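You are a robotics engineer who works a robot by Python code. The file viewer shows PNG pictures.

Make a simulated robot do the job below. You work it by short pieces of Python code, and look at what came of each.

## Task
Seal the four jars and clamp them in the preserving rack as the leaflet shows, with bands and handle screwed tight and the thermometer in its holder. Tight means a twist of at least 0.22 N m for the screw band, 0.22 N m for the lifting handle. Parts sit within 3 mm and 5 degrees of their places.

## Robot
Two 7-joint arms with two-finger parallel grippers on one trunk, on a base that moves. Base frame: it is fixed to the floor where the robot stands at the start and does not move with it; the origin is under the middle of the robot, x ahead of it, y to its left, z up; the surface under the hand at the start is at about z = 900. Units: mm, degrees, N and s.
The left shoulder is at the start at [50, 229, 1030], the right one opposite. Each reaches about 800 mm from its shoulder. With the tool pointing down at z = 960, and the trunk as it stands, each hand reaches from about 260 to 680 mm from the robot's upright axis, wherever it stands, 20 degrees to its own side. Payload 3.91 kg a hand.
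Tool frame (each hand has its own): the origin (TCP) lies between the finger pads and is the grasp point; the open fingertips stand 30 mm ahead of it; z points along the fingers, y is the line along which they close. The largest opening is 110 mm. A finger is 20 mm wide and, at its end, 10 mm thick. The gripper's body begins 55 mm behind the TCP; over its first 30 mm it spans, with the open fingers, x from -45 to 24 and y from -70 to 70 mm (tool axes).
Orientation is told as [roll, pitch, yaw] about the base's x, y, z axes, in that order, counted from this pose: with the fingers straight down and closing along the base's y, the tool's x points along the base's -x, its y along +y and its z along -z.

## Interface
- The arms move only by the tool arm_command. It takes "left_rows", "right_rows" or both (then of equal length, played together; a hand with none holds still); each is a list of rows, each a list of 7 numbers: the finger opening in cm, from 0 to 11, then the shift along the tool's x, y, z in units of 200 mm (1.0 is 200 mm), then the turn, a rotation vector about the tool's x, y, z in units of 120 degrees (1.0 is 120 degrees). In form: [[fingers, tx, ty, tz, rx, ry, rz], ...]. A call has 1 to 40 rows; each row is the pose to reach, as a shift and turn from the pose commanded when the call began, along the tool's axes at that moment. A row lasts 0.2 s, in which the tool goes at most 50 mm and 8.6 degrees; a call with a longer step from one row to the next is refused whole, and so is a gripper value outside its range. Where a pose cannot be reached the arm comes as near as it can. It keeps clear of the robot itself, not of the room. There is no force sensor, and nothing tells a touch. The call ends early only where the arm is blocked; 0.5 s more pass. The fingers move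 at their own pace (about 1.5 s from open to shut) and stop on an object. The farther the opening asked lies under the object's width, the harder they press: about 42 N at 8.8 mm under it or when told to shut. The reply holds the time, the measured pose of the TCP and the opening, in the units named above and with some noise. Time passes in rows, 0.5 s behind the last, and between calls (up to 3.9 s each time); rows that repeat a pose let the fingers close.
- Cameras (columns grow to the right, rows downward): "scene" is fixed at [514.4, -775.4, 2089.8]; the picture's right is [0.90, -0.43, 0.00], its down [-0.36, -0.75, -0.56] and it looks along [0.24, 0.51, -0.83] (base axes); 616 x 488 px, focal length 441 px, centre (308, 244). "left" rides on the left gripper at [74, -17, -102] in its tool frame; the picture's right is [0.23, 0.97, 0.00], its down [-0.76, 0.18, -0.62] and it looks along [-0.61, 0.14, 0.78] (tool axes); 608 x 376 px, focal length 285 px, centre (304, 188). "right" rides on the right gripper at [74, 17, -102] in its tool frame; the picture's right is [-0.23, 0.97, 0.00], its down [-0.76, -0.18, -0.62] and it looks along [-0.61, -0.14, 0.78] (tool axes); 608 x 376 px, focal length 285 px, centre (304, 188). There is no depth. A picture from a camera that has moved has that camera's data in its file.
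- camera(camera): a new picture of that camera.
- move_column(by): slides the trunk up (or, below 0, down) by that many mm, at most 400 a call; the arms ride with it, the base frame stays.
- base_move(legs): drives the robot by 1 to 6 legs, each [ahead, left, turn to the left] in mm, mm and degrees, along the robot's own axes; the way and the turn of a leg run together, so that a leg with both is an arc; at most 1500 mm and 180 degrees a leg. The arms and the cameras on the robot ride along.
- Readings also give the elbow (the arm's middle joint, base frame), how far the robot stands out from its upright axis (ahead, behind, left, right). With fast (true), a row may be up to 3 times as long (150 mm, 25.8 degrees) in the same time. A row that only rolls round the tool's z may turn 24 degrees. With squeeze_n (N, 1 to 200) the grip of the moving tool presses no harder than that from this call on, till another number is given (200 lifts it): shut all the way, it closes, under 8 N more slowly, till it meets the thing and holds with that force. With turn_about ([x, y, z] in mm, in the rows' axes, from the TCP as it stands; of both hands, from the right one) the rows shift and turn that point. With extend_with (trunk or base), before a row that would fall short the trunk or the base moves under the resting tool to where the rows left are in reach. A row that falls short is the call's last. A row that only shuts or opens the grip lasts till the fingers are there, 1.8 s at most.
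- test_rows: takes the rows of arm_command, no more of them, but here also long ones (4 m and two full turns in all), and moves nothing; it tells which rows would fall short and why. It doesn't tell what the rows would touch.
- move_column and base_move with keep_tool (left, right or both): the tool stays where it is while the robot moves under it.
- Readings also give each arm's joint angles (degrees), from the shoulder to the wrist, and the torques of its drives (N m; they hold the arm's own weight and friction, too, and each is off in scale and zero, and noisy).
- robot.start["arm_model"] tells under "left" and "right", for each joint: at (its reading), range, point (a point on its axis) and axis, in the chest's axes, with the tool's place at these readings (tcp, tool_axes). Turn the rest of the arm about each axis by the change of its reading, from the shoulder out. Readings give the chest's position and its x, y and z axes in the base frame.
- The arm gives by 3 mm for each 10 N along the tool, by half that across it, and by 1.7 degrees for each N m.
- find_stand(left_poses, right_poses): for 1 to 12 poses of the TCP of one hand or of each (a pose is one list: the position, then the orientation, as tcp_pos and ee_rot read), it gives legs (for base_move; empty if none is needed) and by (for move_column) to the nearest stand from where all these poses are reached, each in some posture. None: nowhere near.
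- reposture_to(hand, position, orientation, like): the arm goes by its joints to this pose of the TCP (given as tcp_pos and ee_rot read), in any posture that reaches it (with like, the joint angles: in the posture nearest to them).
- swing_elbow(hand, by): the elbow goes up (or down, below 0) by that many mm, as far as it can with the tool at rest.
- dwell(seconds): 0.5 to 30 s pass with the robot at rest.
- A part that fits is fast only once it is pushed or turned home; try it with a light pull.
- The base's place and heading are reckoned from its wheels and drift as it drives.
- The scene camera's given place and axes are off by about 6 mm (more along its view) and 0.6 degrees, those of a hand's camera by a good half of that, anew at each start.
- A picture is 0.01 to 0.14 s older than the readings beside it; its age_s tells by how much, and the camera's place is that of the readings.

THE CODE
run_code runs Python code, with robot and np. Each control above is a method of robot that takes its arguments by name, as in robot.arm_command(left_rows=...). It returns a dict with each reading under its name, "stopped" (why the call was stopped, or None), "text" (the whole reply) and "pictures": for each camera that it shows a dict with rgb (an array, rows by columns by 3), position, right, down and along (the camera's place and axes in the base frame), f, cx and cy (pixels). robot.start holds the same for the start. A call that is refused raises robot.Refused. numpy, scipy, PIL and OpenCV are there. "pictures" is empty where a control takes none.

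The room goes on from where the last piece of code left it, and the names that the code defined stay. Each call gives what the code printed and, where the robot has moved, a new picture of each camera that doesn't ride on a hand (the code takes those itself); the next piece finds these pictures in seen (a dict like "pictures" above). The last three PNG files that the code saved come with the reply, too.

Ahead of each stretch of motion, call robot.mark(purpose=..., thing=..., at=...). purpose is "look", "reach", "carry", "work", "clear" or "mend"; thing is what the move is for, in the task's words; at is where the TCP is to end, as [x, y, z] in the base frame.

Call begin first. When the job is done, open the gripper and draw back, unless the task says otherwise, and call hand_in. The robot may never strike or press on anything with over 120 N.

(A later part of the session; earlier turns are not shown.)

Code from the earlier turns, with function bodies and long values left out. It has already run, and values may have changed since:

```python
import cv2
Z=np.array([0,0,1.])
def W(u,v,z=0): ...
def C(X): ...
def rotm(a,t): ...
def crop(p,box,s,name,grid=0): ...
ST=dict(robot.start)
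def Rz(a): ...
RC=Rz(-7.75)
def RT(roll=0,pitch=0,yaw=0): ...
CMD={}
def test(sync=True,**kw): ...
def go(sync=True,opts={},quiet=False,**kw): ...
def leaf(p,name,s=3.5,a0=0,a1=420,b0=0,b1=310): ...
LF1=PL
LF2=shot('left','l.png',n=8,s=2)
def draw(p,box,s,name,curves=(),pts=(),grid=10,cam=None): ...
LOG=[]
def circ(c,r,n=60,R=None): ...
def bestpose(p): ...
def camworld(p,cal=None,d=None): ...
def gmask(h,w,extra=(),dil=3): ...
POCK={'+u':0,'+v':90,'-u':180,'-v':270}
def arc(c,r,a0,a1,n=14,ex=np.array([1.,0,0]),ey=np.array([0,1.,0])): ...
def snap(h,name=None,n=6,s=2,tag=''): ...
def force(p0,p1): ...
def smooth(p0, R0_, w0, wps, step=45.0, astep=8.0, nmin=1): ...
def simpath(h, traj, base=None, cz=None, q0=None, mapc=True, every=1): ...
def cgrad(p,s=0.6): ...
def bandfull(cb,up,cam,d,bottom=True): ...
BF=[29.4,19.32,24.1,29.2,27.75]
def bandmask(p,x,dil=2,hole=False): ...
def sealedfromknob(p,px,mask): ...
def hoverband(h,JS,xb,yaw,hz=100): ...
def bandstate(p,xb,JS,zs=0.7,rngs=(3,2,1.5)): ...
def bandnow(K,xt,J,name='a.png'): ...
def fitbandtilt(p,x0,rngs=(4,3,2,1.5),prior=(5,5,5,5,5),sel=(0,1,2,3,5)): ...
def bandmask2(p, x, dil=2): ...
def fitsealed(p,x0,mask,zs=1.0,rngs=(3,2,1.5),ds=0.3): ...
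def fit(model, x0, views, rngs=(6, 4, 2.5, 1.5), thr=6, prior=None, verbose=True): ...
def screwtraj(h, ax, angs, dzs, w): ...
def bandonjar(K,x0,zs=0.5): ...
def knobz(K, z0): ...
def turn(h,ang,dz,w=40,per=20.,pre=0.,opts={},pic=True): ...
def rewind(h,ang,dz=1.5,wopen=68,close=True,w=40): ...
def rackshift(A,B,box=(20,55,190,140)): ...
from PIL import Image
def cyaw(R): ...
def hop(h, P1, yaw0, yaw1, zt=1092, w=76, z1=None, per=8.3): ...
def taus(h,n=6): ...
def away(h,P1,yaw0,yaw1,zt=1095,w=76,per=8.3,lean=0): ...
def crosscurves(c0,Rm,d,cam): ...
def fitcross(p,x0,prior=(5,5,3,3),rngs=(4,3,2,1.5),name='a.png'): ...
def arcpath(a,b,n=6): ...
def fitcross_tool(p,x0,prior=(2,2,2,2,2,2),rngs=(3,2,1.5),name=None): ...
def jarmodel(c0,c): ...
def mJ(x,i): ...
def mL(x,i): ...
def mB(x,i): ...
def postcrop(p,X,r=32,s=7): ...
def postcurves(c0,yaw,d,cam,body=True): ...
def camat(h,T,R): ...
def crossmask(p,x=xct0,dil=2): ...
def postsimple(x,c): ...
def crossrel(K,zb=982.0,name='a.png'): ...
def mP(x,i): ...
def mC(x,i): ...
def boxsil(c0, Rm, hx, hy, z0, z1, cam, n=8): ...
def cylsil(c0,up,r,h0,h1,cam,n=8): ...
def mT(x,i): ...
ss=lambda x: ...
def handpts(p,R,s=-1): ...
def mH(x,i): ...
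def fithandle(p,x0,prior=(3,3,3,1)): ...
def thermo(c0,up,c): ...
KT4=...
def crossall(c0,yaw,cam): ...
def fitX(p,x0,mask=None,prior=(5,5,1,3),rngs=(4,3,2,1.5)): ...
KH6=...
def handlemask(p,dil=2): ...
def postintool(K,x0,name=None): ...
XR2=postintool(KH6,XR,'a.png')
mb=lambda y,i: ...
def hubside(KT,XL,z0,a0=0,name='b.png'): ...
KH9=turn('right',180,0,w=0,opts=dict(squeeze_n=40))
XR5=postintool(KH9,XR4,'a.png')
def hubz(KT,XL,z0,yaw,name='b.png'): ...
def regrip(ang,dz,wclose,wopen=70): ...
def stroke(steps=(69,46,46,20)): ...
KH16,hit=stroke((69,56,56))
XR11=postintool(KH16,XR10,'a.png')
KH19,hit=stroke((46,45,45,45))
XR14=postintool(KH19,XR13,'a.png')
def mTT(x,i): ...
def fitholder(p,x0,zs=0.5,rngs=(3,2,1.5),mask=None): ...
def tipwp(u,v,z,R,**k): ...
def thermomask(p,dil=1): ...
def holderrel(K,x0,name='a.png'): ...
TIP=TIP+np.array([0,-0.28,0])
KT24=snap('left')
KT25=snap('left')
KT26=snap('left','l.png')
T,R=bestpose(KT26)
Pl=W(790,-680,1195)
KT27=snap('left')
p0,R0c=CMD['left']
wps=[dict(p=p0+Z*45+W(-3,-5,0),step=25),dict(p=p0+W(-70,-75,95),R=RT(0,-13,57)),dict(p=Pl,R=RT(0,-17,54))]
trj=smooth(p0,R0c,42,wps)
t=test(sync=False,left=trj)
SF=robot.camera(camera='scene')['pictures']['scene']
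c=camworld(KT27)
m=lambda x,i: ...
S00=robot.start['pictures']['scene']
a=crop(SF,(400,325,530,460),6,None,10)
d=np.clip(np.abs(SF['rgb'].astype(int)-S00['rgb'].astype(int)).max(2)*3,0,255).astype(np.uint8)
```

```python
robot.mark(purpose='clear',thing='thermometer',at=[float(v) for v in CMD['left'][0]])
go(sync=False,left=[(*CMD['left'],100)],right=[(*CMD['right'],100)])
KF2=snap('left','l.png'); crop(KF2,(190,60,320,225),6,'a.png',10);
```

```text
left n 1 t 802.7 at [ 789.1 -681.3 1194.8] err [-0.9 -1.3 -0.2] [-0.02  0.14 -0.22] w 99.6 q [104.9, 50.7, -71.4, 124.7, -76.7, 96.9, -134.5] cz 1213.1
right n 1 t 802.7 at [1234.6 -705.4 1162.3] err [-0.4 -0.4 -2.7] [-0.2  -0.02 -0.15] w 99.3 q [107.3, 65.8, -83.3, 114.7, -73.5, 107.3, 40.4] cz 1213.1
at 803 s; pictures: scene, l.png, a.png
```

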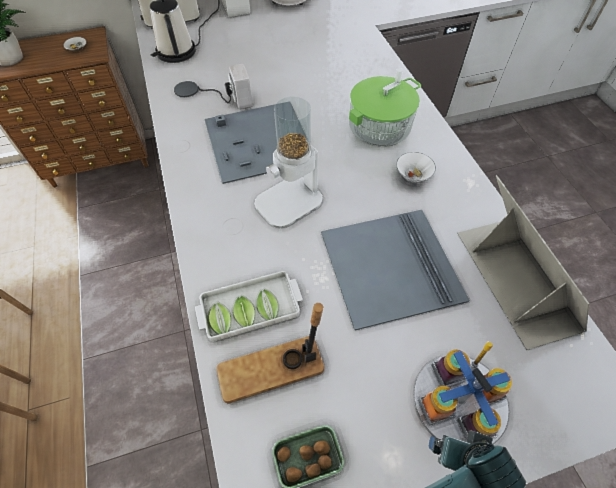

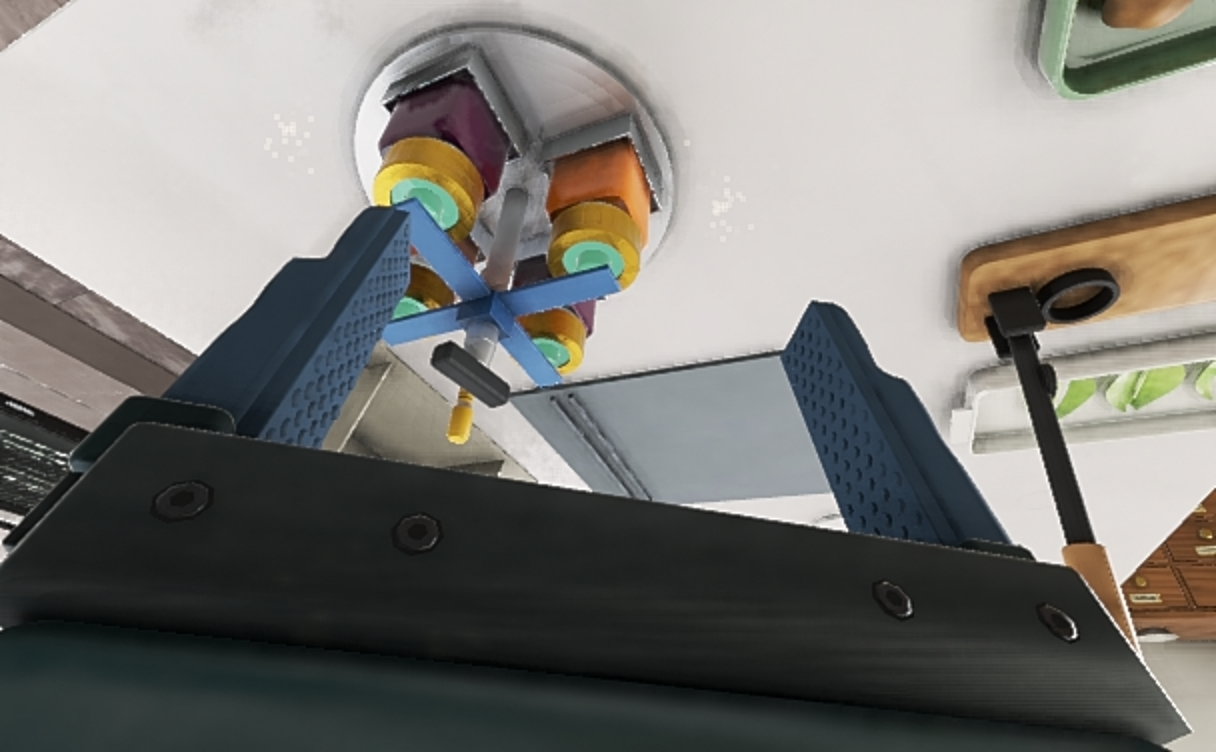

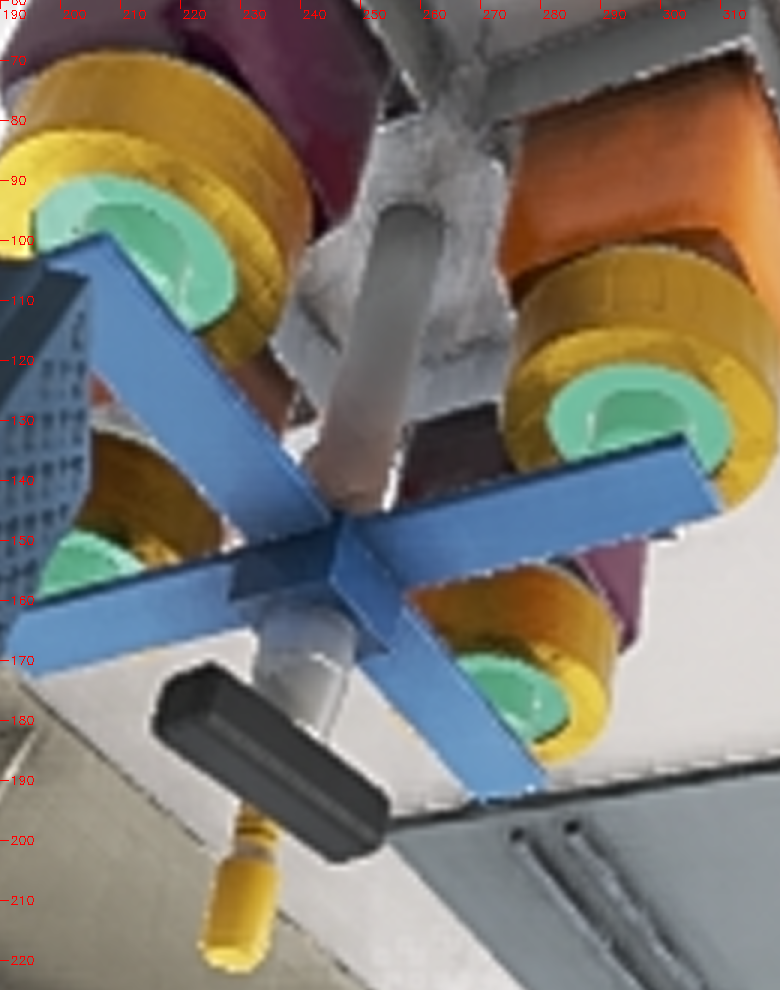

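```python
c=camworld(KF2); mk=np.zeros((376,608),np.uint8); cv2.circle(mk,(236,182),22,1,-1)
XF,cv=fitX(KF2,[946,-548.3,1021,-0.8],mk>0,rngs=(3,2,1.5))
# holder relative to the post, from the right camera's pictures over the post
rel=[]
for p,X in ((KH6,XR2),(KH9,XR5),(KH16,XR11),(KH19,XR14)):
    cc=camworld(p); xh_=fit(lambda x,i:[(circ(W(*x[:3]),5.8,24),'edge')],[1012,-483.5,940.4],[(cc,cgrad(p),np.zeros((376,608),bool))],rngs=(3,2,1.5),thr=10,prior=[5,5,0.3],verbose=False); rel.append(xh_[:2]-X[:2])
rel=np.mean(rel,0); print('holder rel post',rel)
H0=W(*(XF[:2]+rel),940)
def mh(x,i):
    c0=H0+W(x[0],x[1],x[2]); ex=c['position']-c0; ex[2]=0; ex/=np.linalg.norm(ex); ey=np.cross(Z,ex)
    return thermo(c0,Z,c)[2:]
x=fit(mh,[0,3,0],[(c,cgrad(KF2),np.zeros((376,608),bool))],rngs=(5,3,2,1.5),thr=10,prior=[6,6,0.7]); print('head offset (left cam)',x)
a=draw(c,(200,160,270,230),9,None,[P for P,k in mh(x,0)]+[P for P,k in mh([0,0,0],0)][:2])
SFs=[robot.camera(camera='scene')['pictures']['scene'] for i in range(6)]; SF=dict(SFs[0]); SF['rgb']=np.mean([s['rgb'] for s in SFs],0).astype(np.uint8)
ms=lambda x,i:crossall(W(*x[:3]),x[3],SF)
XS=fit(ms,[1090.7,-524.5,1021,0],[(SF,cgrad(SF),np.zeros((488,616),bool))],rngs=(2,1.5,1),thr=10,prior=[8,8,0.3,2])
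H1=W(*(XS[:2]+Rz(XS[3]+0.8)[:2,:2]@rel),940)
def m2(x,i):
    c0=H1+W(x[0],x[1],0); ex=SF['position']-c0; ex[2]=0; ex/=np.linalg.norm(ex)
    up=np.array([x[0],x[1],0]); return thermo(c0,Z,SF)[2:]
xs_=fit(m2,[0,2,0][:2],[(SF,cgrad(SF),np.zeros((488,616),bool))],rngs=(2,1.5,1),thr=10,prior=[6,6]); print('head offset (scene)',xs_)
b=draw(SF,(462,333,507,378),14,None,[P for P,k in m2(xs_,0)]+[np.linspace(H1,H1+Z*134,5)])
Image.fromarray(np.hstack([a,b])).save('a.png')
```

```text
fit [ 946.6  -548.48 1021.72   -0.96] n 110 of 160 med 0.29 inl 0.95
holder rel post [66.49564393 65.28253693]
fit [-3.08  5.77  0.03] n 34 of 36 med 0.16 inl 0.94
head offset (left cam) [-3.08402291  5.77494127  0.03246699]
fit [1091.42 -522.95 1021.01   -0.91] n 35 of 160 med 0.21 inl 1.0
fit [-4.35  4.76] n 33 of 36 med 0.17 inl 1.0
head offset (scene) [-4.35259276  4.75599558]
at 803 s; pictures: a.png
```

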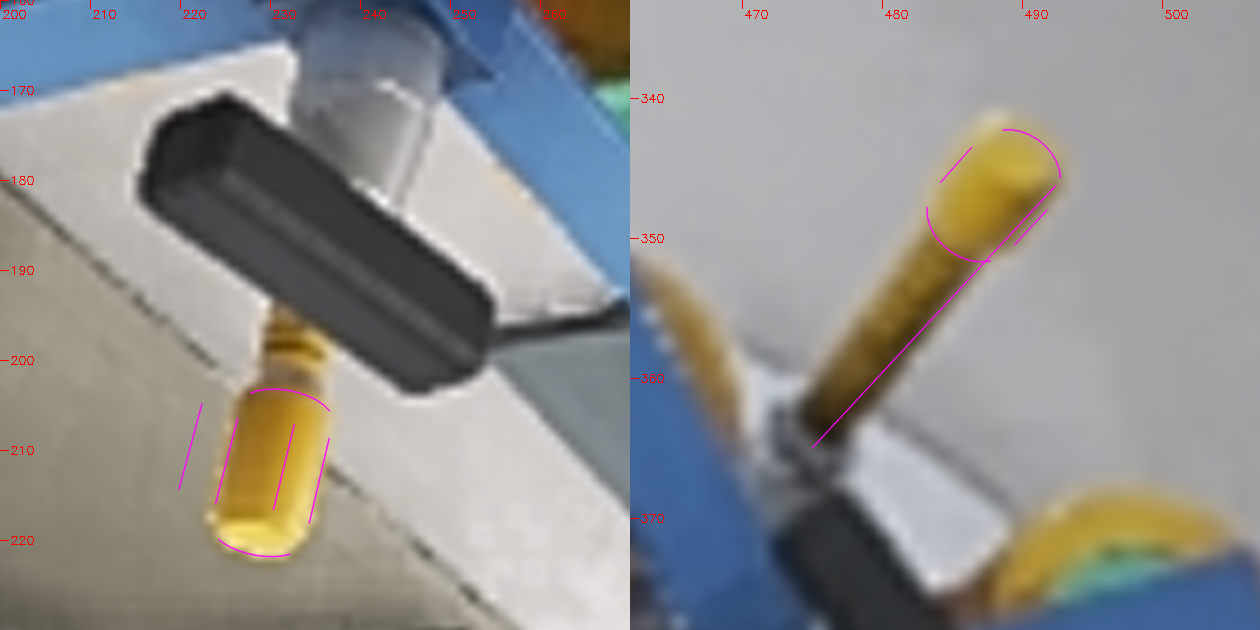

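```python
HA=W(1011.7,-482.6,0); yawm=38; Rm_=RT(0,-10,yawm); fwm=W(np.cos(np.radians(yawm)),np.sin(np.radians(yawm)),0)
Pg=HA+Z*1055+fwm*1.5-Rm_@[0,0,30]
wps=[dict(p=Pg+W(-75,-70,92),R=RT(0,-13,44),w=46),dict(p=Pg+W(-4,-3,42),R=Rm_,step=30)]
trj=smooth(*CMD['left'],100,wps); simpath('left',trj+[(Pg,Rm_,40)],every=2); t=test(sync=False,left=trj+[(Pg,Rm_,40)])
if 'every row' in t['text']:
    robot.mark(purpose='mend',thing='thermometer',at=[float(v) for v in Pg])
    go(sync=False,left=trj); KM1=snap('left','l.png')
```

```text
0 [ 825. -650. 1194.] [ 104.   43.  -74.  116.  -80.   96. -137.] 0.0 [394. 333. 257. 242. 325.]
2 [ 888. -596. 1187.] [ 103.   29.  -77.   99.  -84.   95. -145.] 0.0 [348. 287. 208. 195. 266.]
4 [ 937. -552. 1176.] [ 102.   17.  -79.   82.  -86.   94. -156.] 0.0 [329. 256. 179. 168. 222.]
6 [ 976. -516. 1156.] [ 100.    7.  -81.   66.  -88.   92. -165.] 0.0 [298. 226. 157. 150. 185.]
8 [1005. -488. 1127.] [ 101.    2.  -89.   54.  -84.   86. -170.] 22.7 [278. 199. 134. 130. 148.]
9 [1009. -485. 1085.] [  98.    1.  -92.   54.  -85.   82. -170.] 20.2 [264. 162.  98.  97. 107.]
10 rows: left hand would fall short: row 9, 10 (row 9: joint 7 at its end (1 is at the shoulder); short by 14.0 mm and 1.0 degrees; another posture of the arm reaches the last pose; with extend_with the robot looks for a place from which the rows are in reach)
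at 803 s; pictures: scene
```

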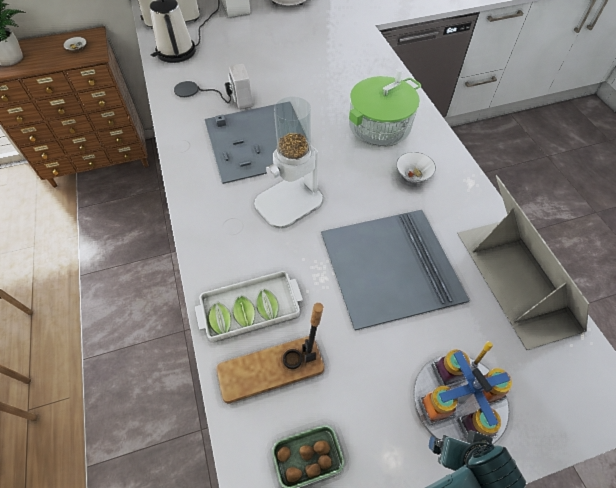

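```python
yawm=47; Rm_=RT(0,-10,yawm); fwm=W(np.cos(np.radians(yawm)),np.sin(np.radians(yawm)),0)
Pg=HA+Z*1055+fwm*1.5-Rm_@[0,0,30]
wps=[dict(p=Pg+W(-75,-70,92),R=RT(0,-13,50),w=46),dict(p=Pg+W(-4,-3,42),R=Rm_,step=30)]
trj=smooth(*CMD['left'],100,wps); simpath('left',trj+[(Pg,Rm_,40)],every=4); t=test(sync=False,left=trj+[(Pg,Rm_,40)])
if 'every row' in t['text']:
    robot.mark(purpose='mend',thing='thermometer',at=[float(v) for v in Pg])
    go(sync=False,left=trj); KM1=snap('left','l.png')
    def thermostate(K,x0=(0,0),name='a.png'):
        c=camworld(K); G=cgrad(K); mk=gmask('left',K['w'],[],0)
        def m(x,i):
            up=RC@np.array([np.radians(x[2]),np.radians(x[3]),1]); up/=np.linalg.norm(up); M0=W(x[0],x[1],940.4)
            ex=c['position']-M0; ex[2]=0; ex/=np.linalg.norm(ex); ey=np.cross(Z,ex)
            c0=M0-Z*16.5+up*(16.1+x[4])
            return thermo(c0,up,c)+[(arc(M0,9,-125,125,20,ex,ey),'edge')]+cylsil(M0,Z,9,-28,-4,c,8)
        x=fit(m,[1011.7,-482.6,x0[0],x0[1],0],[(c,G,mk)],rngs=(5,3,2,1.5),thr=10,prior=[3,3,3,3,0.5]); T,R=bestpose(K)
        print('tilt',x[2:4].round(2),'holder axis at head height in tool',(R.T@(W(x[0],x[1],1062)-T)).round(2))
        if name: draw(c,(265,0,355,200),5,name,[P for P,k in m(x,0)])
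        return x
    xm=thermostate(KM1,(-1.3,1.9))
```

```text
0 [ 825. -650. 1194.] [ 104.   42.  -74.  116.  -80.   96. -136.] 0.0 [394. 333. 257. 241. 324.]
4 [ 938. -552. 1176.] [ 102.   17.  -80.   82.  -87.   94. -149.] 0.0 [329. 256. 179. 168. 222.]
8 [1005. -488. 1127.] [  99.   -2.  -84.   50.  -90.   90. -166.] 0.0 [259. 194. 138. 135. 151.]
9 [1009. -485. 1085.] [  95.   -2.  -86.   51.  -91.   86. -165.] 0.0 [244. 158. 101. 102. 109.]
10 rows: every row is in reach
left n 9 t 805.0 at [1006.2 -487.5 1128.3] err [1.1 0.9 1.8] [-0.21 -0.08  0.02] w 45.9 q [98.2, -2.7, -83.1, 48.9, -90.3, 90.5, -166.4] cz 1213.1
fit [1013.34 -479.66   -1.59    0.94   -0.45] n 103 of 112 med 0.17 inl 0.93
tilt [-1.59  0.94] holder axis at head height in tool [ 1.02  1.25 66.44]
at 805 s; pictures: scene, l.png, a.png
```

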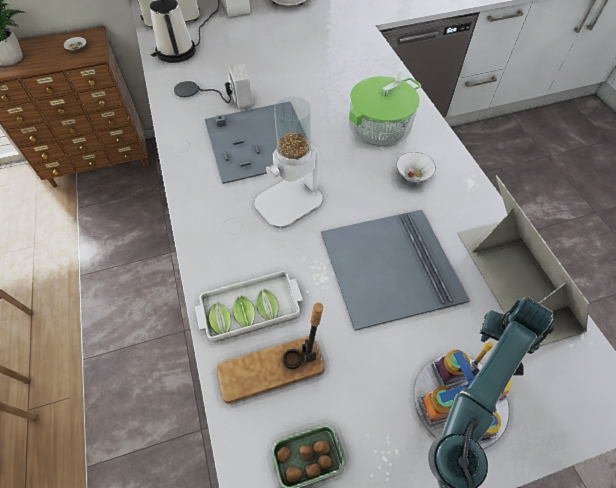

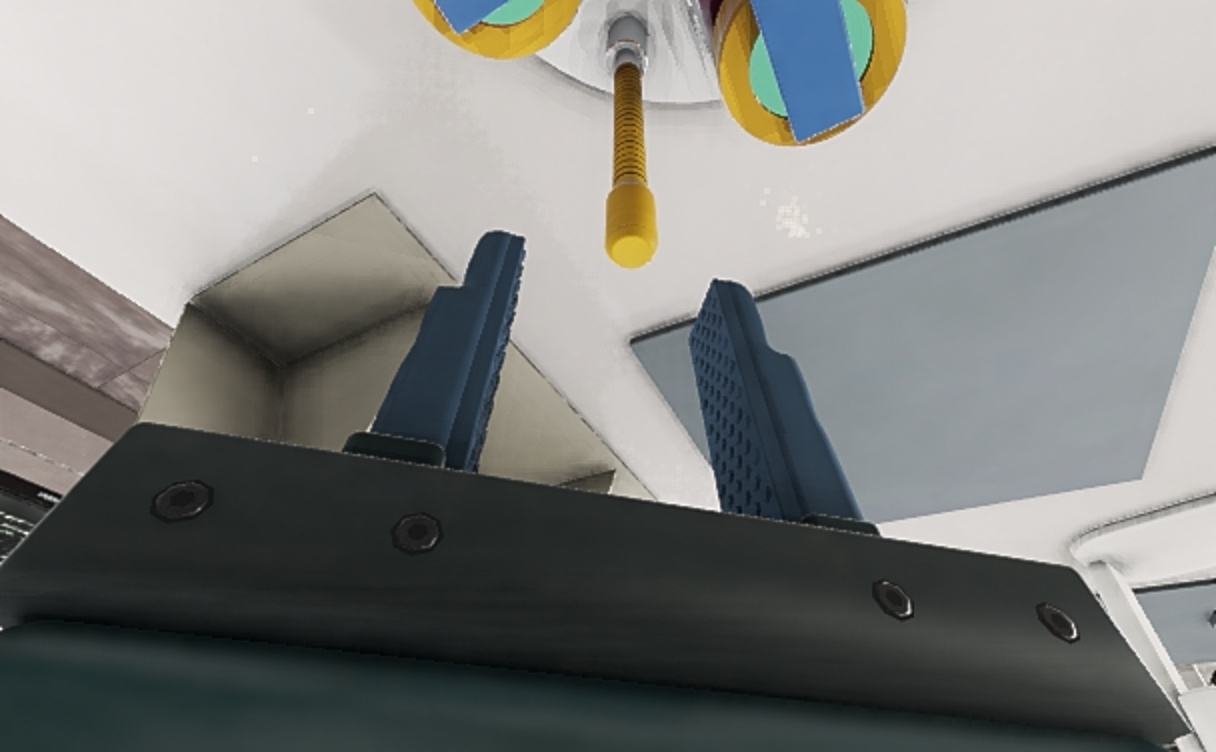

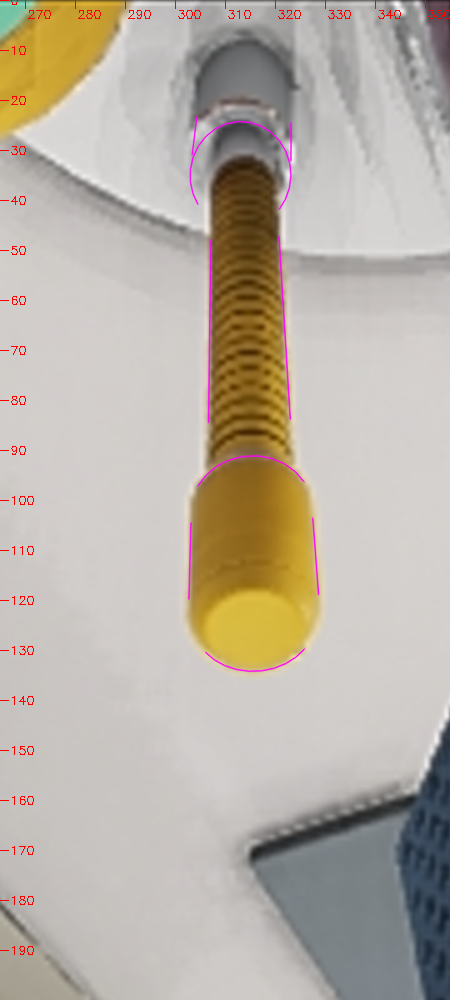

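```python
def thermostate(K,x0,name='a.png'):
    c=camworld(K); G=cgrad(K); mk=gmask('left',K['w'],[],0)
    def m(x,i):
        up=RC@np.array([np.radians(x[2]),np.radians(x[3]),1]); up/=np.linalg.norm(up); M0=W(x[0],x[1],940.4)
        ex=c['position']-M0; ex[2]=0; ex/=np.linalg.norm(ex); ey=np.cross(Z,ex)
        c0=M0-Z*16.5+up*(16.1+x[4])
        return thermo(c0,up,c)+[(arc(M0,9,-70,70,14,ex,ey),'edge'),(arc(M0,5.8,-50,50,10,ex,ey),'edge')]+cylsil(M0,Z,9,-28,-4,c,8)
    x=fit(m,list(x0),[(c,G,mk)],rngs=(2,1.5,1.5),thr=10,prior=[3,3,3,3,0.5]); T,R=bestpose(K)
    xt=R.T@(W(x[0],x[1],1062)-T); print('tilt',x[2:4].round(2),'holder axis at head height in tool',xt.round(2))
    if name: draw(c,(265,0,355,200),5,name,[P for P,k in m(x,0)])
    return x,xt
xm,xt=thermostate(KM1,[1011.2,-482.0,-0.8,1.8,0])
T,R=bestpose(KM1); p0,R0c=CMD['left']
Pg=W(xm[0],xm[1],1055)+fwm*1.5-Rm_@[0,0,30]-0.8*(T-p0)*np.array([1,1,0.3])
go(sync=False,left=[dict(p=Pg,w=36,step=16)])
KM2=snap('left'); xm2,xt=thermostate(KM2,xm,'b.png')
```

```text
fit [1011.86 -482.52   -0.96    2.17   -0.6 ] n 111 of 116 med 0.22 inl 0.92
tilt [-0.96  2.17] holder axis at head height in tool [ 4.08  0.39 65.9 ]
left n 3 t 805.9 at [1007.8 -485.  1083.5] err [-0.1  0.4 -0.8] [-0.07 -0.07  0.03] w 36.4 q [94.3, -2.1, -85.0, 50.3, -92.1, 86.5, -165.8] cz 1213.1
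fit [1011.61 -482.93   -0.96    2.17   -1.46] n 109 of 116 med 0.23 inl 0.96
tilt [-0.96  2.17] holder axis at head height in tool [ 0.25 -1.24 22.3 ]
at 806 s; pictures: scene, a.png, b.png
```

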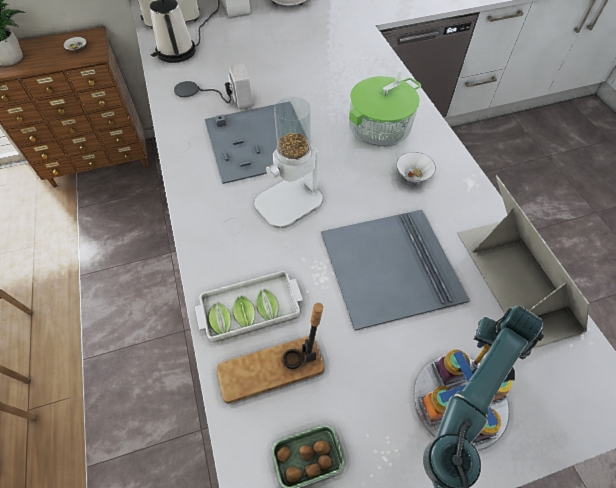

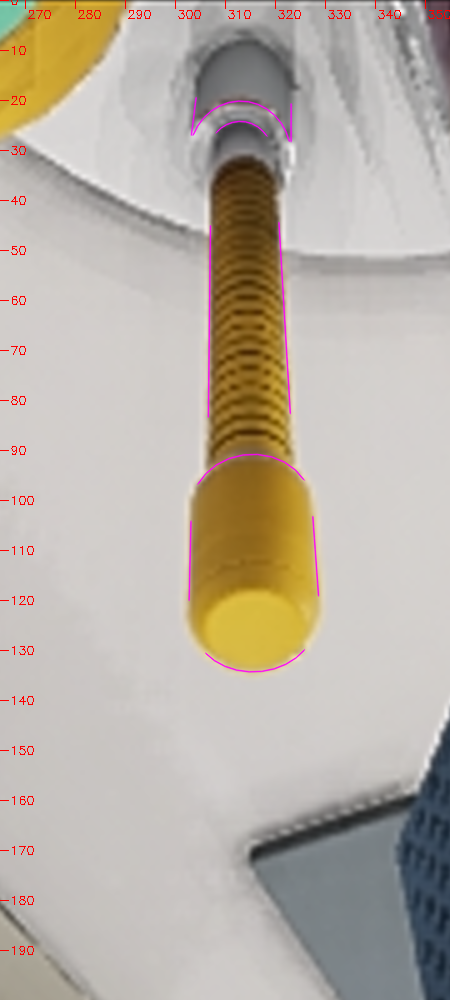

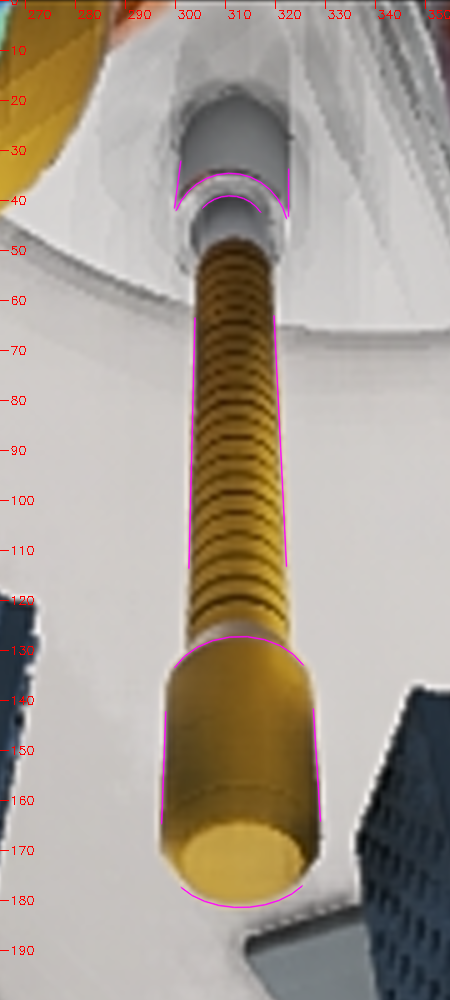

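```python
p0,R0c=CMD['left']; P=p0+R0c@np.array([0,-1.2,0])
go(sync=False,opts=dict(squeeze_n=4),left=[(P,R0c,28),(P,R0c,24),(P,R0c,20),(P,R0c,16.5),(P,R0c,16.5),(P,R0c,16.5),(P,R0c,16.5)])
KM3=snap('left'); xm3,xt=thermostate(KM3,[xm2[0],xm2[1],0.4,0.6,-1],'b.png')
```

```text
left n 7 t 807.7 at [1008.6 -484.5 1085.3] err [-0.2  1.7  1. ] [ 0.08 -0.35 -0.19] w 17.4 q [94.3, -2.0, -85.0, 50.7, -92.2, 86.5, -165.5] cz 1213.1
fit [1012.37 -482.22    0.14   -0.06   -1.37] n 93 of 116 med 0.37 inl 0.88
tilt [ 0.14 -0.06] holder axis at head height in tool [-0.44 -0.51 22.79]
at 808 s; pictures: scene, b.png
```

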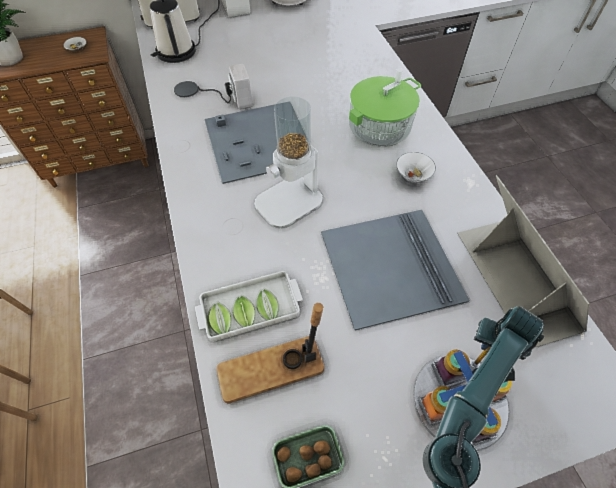

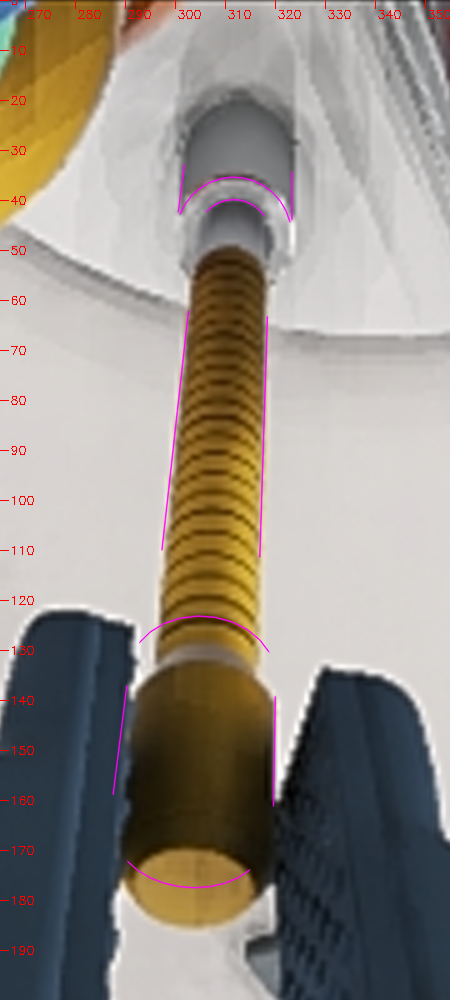

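```python
xm3,xt=thermostate(KM3,[xm3[0],xm3[1],1.5,1.5,-1],'b.png')
print('head centre in tool', (lambda T,R: R.T@(W(xm3[0],xm3[1],924)+(RC@np.array([np.radians(xm3[2]),np.radians(xm3[3]),1]))*137-T))(*bestpose(KM3)))
crop(KT4,(300,22,325,45),36,'a.png',5);
```

```text
fit [1012.55 -482.3     1.23    2.09   -1.37] n 102 of 116 med 0.18 inl 0.91
tilt [1.23 2.09] holder axis at head height in tool [-0.5  -0.69 22.8 ]
head centre in tool [-5.89660406  0.56551643 24.79205757]
at 808 s; pictures: b.png, a.png
```

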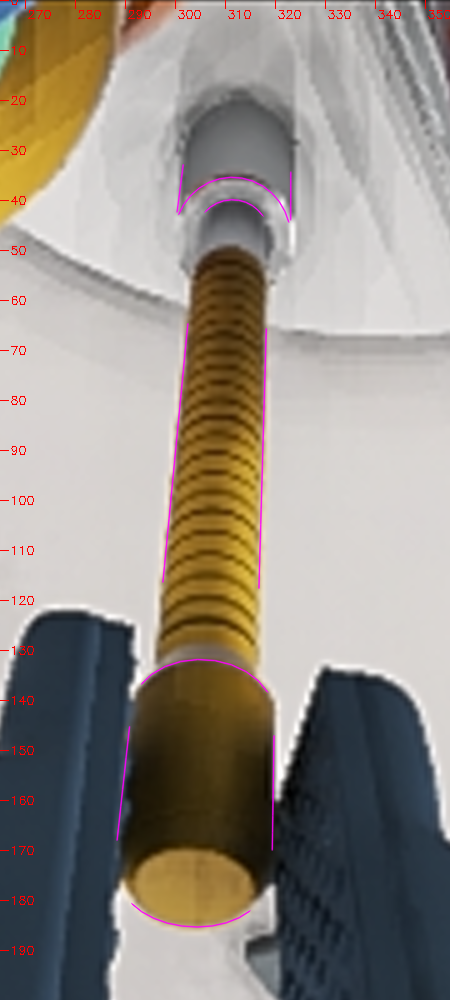

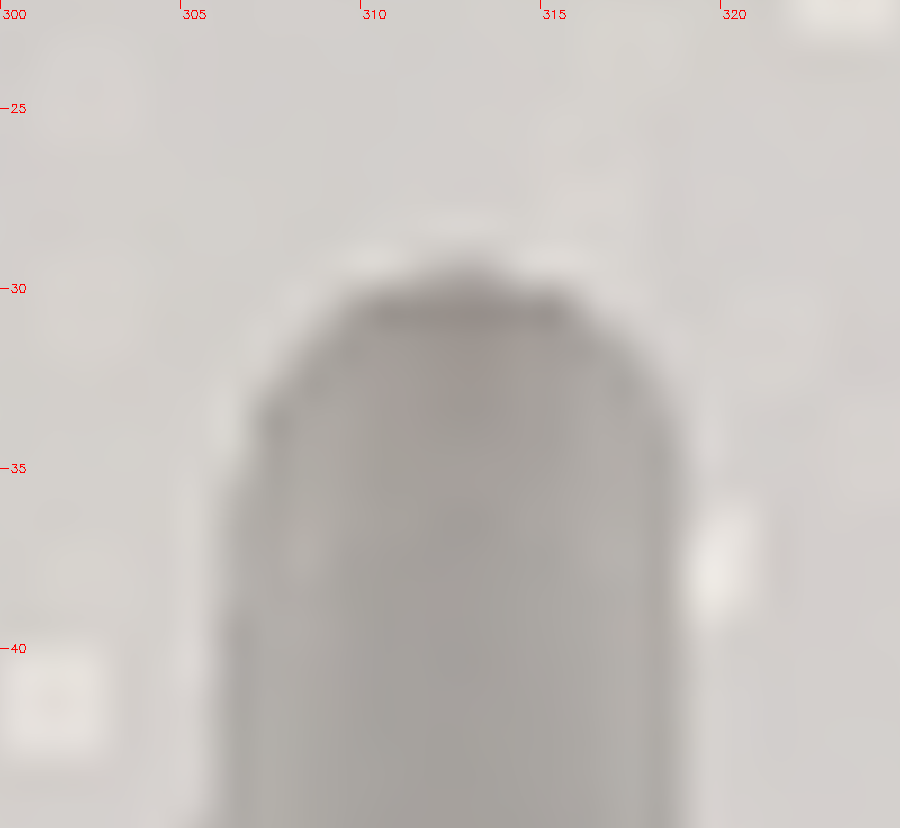

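```python
p0,R0c=CMD['left']; up=RC@np.array([np.radians(xm3[2]),np.radians(xm3[3]),1]); up/=np.linalg.norm(up)
ax=np.cross(up,Z); ang=np.arcsin(np.linalg.norm(ax)); ax/=np.linalg.norm(ax)
piv=W(xm3[0],xm3[1],924)-(bestpose(KM3)[0]-p0)
tr=[(p0,R0c,8)]*4+[(piv+rotm(ax,ang*a)@(p0-piv),rotm(ax,ang*a)@R0c,8) for a in (0.33,0.67,1.0)]
print(C(tr[-1][0]-p0))
go(sync=False,opts=dict(squeeze_n=6),left=tr)
KM4=snap('left'); xm4,xt=thermostate(KM4,[xm3[0],xm3[1],0.1,0.1,-1.3],'b.png')
```

```text
[-3.44922462 -5.83463921 -0.32448336]
left n 7 t 809.8 at [1006.2 -492.2 1084.2] err [ 0.8 -0.1  0.2] [-0.08  0.16 -0.03] w 15.3 q [94.1, 1.1, -85.3, 57.6, -93.5, 84.7, -161.8] cz 1213.0
fit [1012.34 -483.12    0.64   -0.51   -1.73] n 96 of 116 med 0.24 inl 0.93
tilt [ 0.64 -0.51] holder axis at head height in tool [-6.05  1.86 23.59]
at 810 s; pictures: scene, b.png
```

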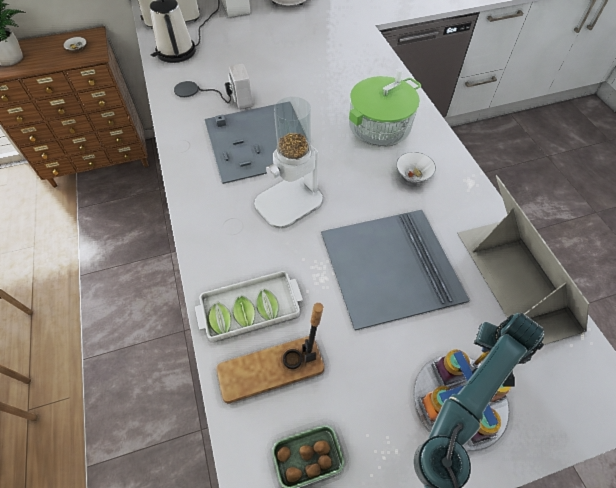

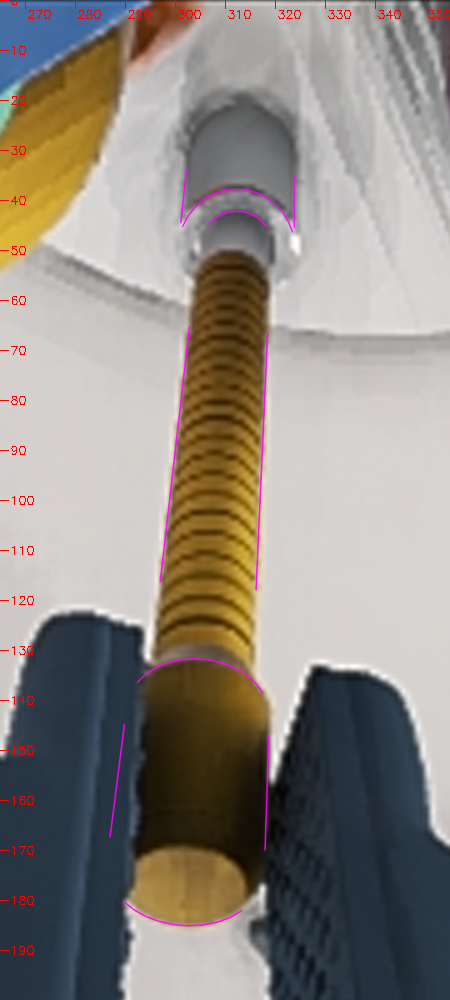

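```python
p0,R0c=CMD['left']; P=p0+R0c@np.array([0,1.7,0])
go(sync=False,left=[dict(p=P,w=8,n=2)])
KM5=snap('left'); xm5,xt=thermostate(KM5,[xm4[0],xm4[1],0.1,0.0,-1.6],'b.png')
```

```text
left n 2 t 810.4 at [1005.1 -490.8 1084.5] err [1.  0.1 0.5] [-0.14 -0.05 -0.18] w 15.3 q [94.0, 1.2, -85.2, 57.4, -93.3, 84.7, -162.2] cz 1213.0
fit [1011.65 -482.84    0.57   -0.11   -1.97] n 93 of 116 med 0.16 inl 0.88
tilt [ 0.57 -0.11] holder axis at head height in tool [-5.84  1.34 23.63]
at 810 s; pictures: scene, b.png
```

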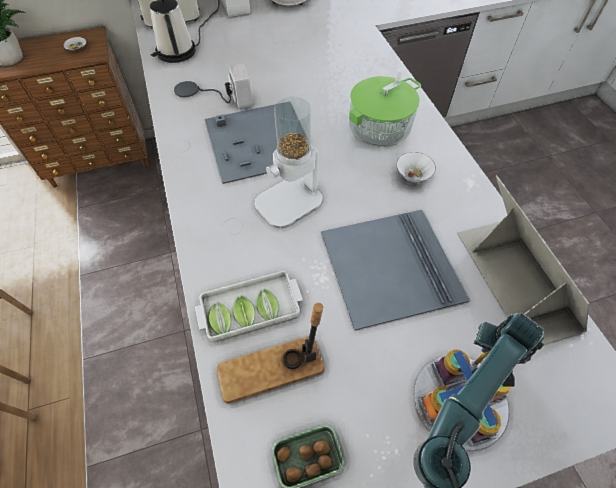

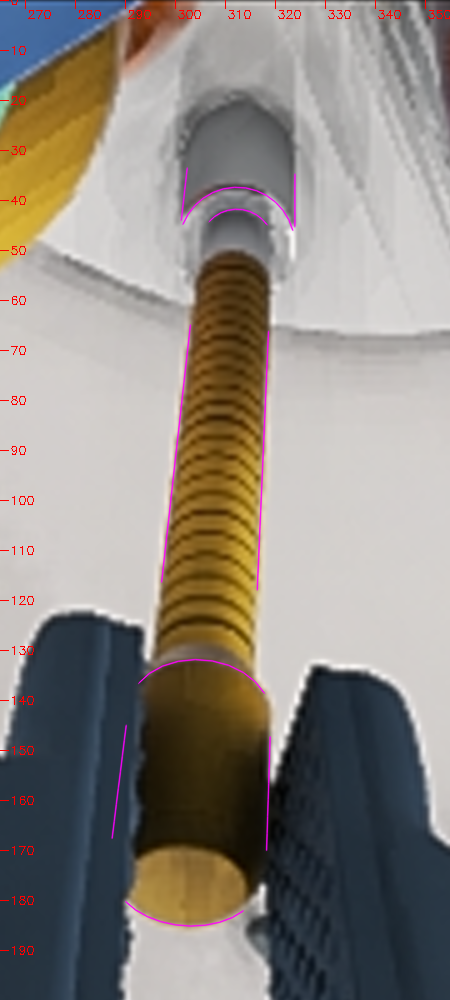

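```python
p0,R0c=CMD['left']
robot.mark(purpose='clear',thing='thermometer',at=[float(v) for v in W(790,-680,1195)])
go(sync=False,left=[(p0,R0c,20),(p0,R0c,30),(p0,R0c,42)])
KM6=snap('left'); xm6,xt=thermostate(KM6,[xm5[0],xm5[1],0.4,0.0,-1.6],'b.png')
```

```text
left n 3 t 811.8 at [1004.8 -490.6 1084.5] err [0.7 0.3 0.5] [-0.2  -0.12 -0.1 ] w 42.1 q [94.0, 1.3, -85.2, 57.3, -93.3, 84.7, -162.3] cz 1213.1
fit [1011.95 -482.76   -0.19    0.09   -1.84] n 111 of 116 med 0.19 inl 0.95
tilt [-0.19  0.09] holder axis at head height in tool [-6.08  0.56 23.69]
at 812 s; pictures: scene, b.png
```

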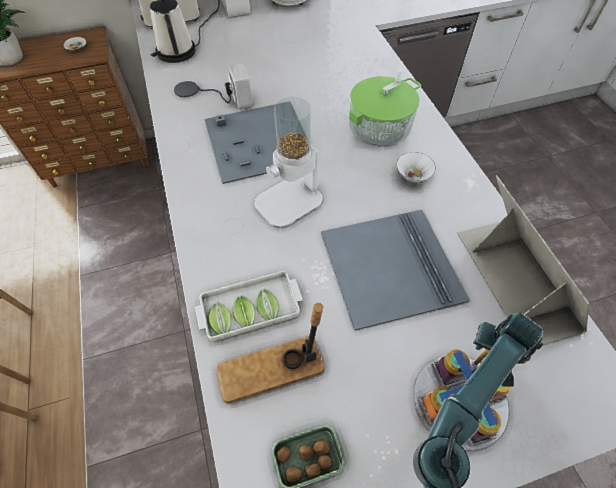

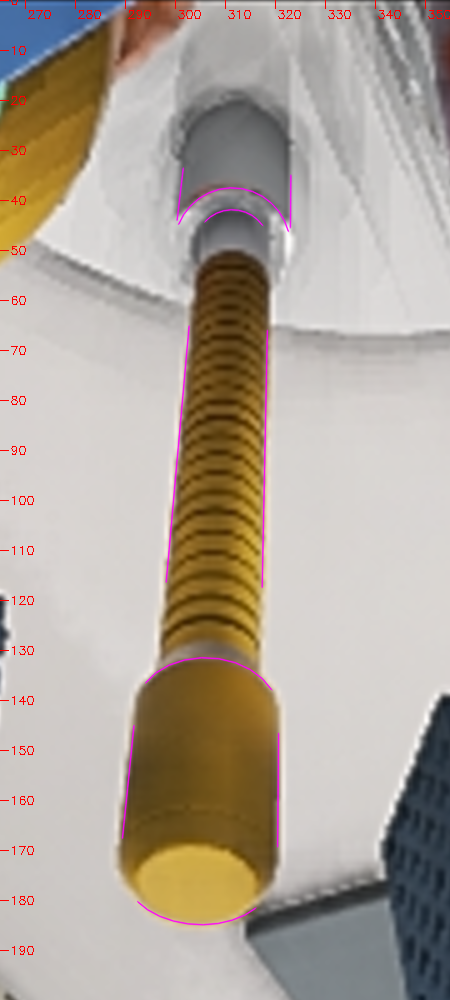

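```python
p0,R0c=CMD['left']; Pl=W(790,-680,1195)
wps=[dict(p=p0+Z*45+W(-3,-4,0),step=25),dict(p=p0+W(-66,-70,95),R=RT(0,-14,51),w=100),dict(p=Pl,R=RT(0,-17,54))]
trj=smooth(p0,R0c,42,wps); t=test(sync=False,left=trj)
if 'every row' in t['text']:
    go(sync=False,left=trj); KF3=snap('left','l.png')
c=camworld(KF3); XF,cv=fitX(KF3,[946.4,-548.4,1021.5,-0.8],mk>0,rngs=(3,2,1.5)); H0=W(*(XF[:2]+rel),940)
x=fit(mh,[0,0,0],[(c,cgrad(KF3),np.zeros((376,608),bool))],rngs=(4,3,2,1.5),thr=10,prior=[6,6,0.7]); print('head offset',x)
# bands: height and place under the cross
for k in POCK:
    b0=XF[:2]+Rz(POCK[k]-0.6)[:2,:2]@[74.6,0]
    xb_=fit(lambda x,i:[bandfull(W(*x),Z,c,BF)[j] for j in (0,2,5)],[b0[0],b0[1],982.5],[(c,cgrad(KF3),gmask('left',KF3['w'],[],1))],rngs=(2,1.5),thr=10,prior=[1,1,2],verbose=False); print(k,(xb_[:2]-XF[:2]).round(1),xb_[2].round(1))
draw(c,(170,10,345,230),5,'a.png',[P for P,k in mh([0,0,0],0)][:2]);
```

```text
10 rows: every row is in reach
left n 10 t 814.3 at [ 790.  -678.4 1195.2] err [-0.   1.6  0.2] [-0.11 -0.15 -0.01] w 99.7 q [104.5, 50.4, -71.0, 124.1, -76.9, 97.1, -134.5] cz 1212.0
fit [ 946.49 -549.19 1021.16   -1.03] n 113 of 160 med 0.35 inl 0.88
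fit [-2.83 -0.89 -0.15] n 34 of 36 med 0.14 inl 1.0
head offset [-2.83260909 -0.88665662 -0.14691526]
+u [74.4  0.2] 982.9
+v [ 0.6 74.5] 982.3
-u [-74.2   1.1] 982.9
-v [ -0.9 -73.5] 982.9
at 814 s; pictures: scene, l.png, a.png
```

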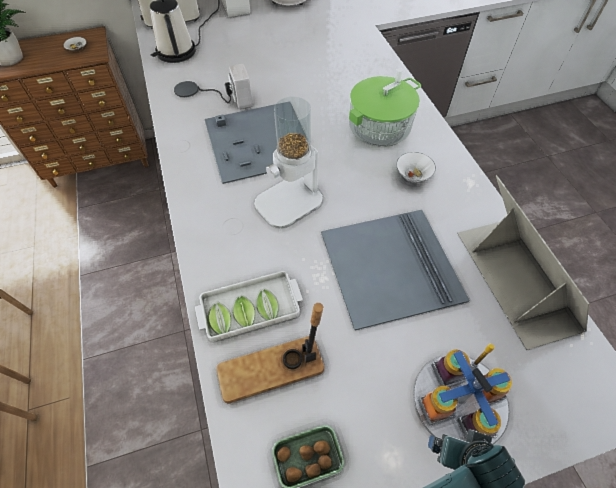

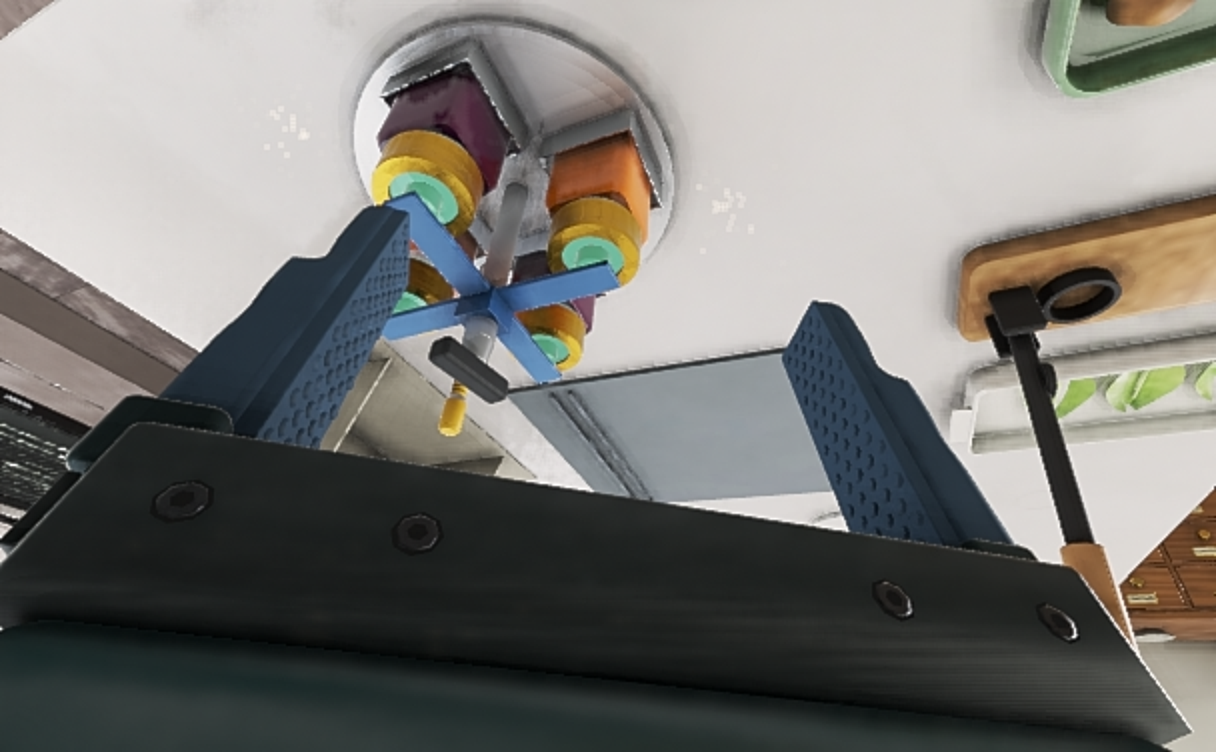

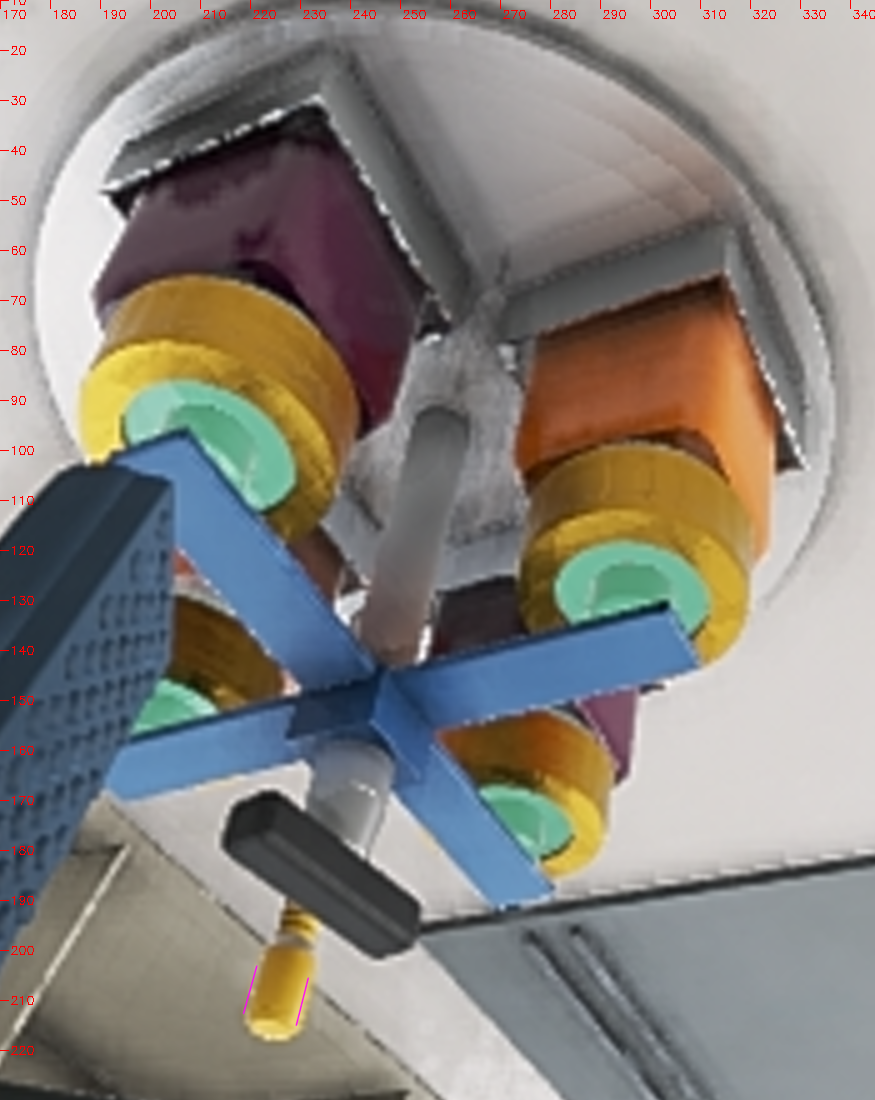

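```python
leaf(LF1,'a.png',s=3); leaf(LF2,'b.png',s=3)
```

```text
at 814 s; pictures: a.png, b.png
```

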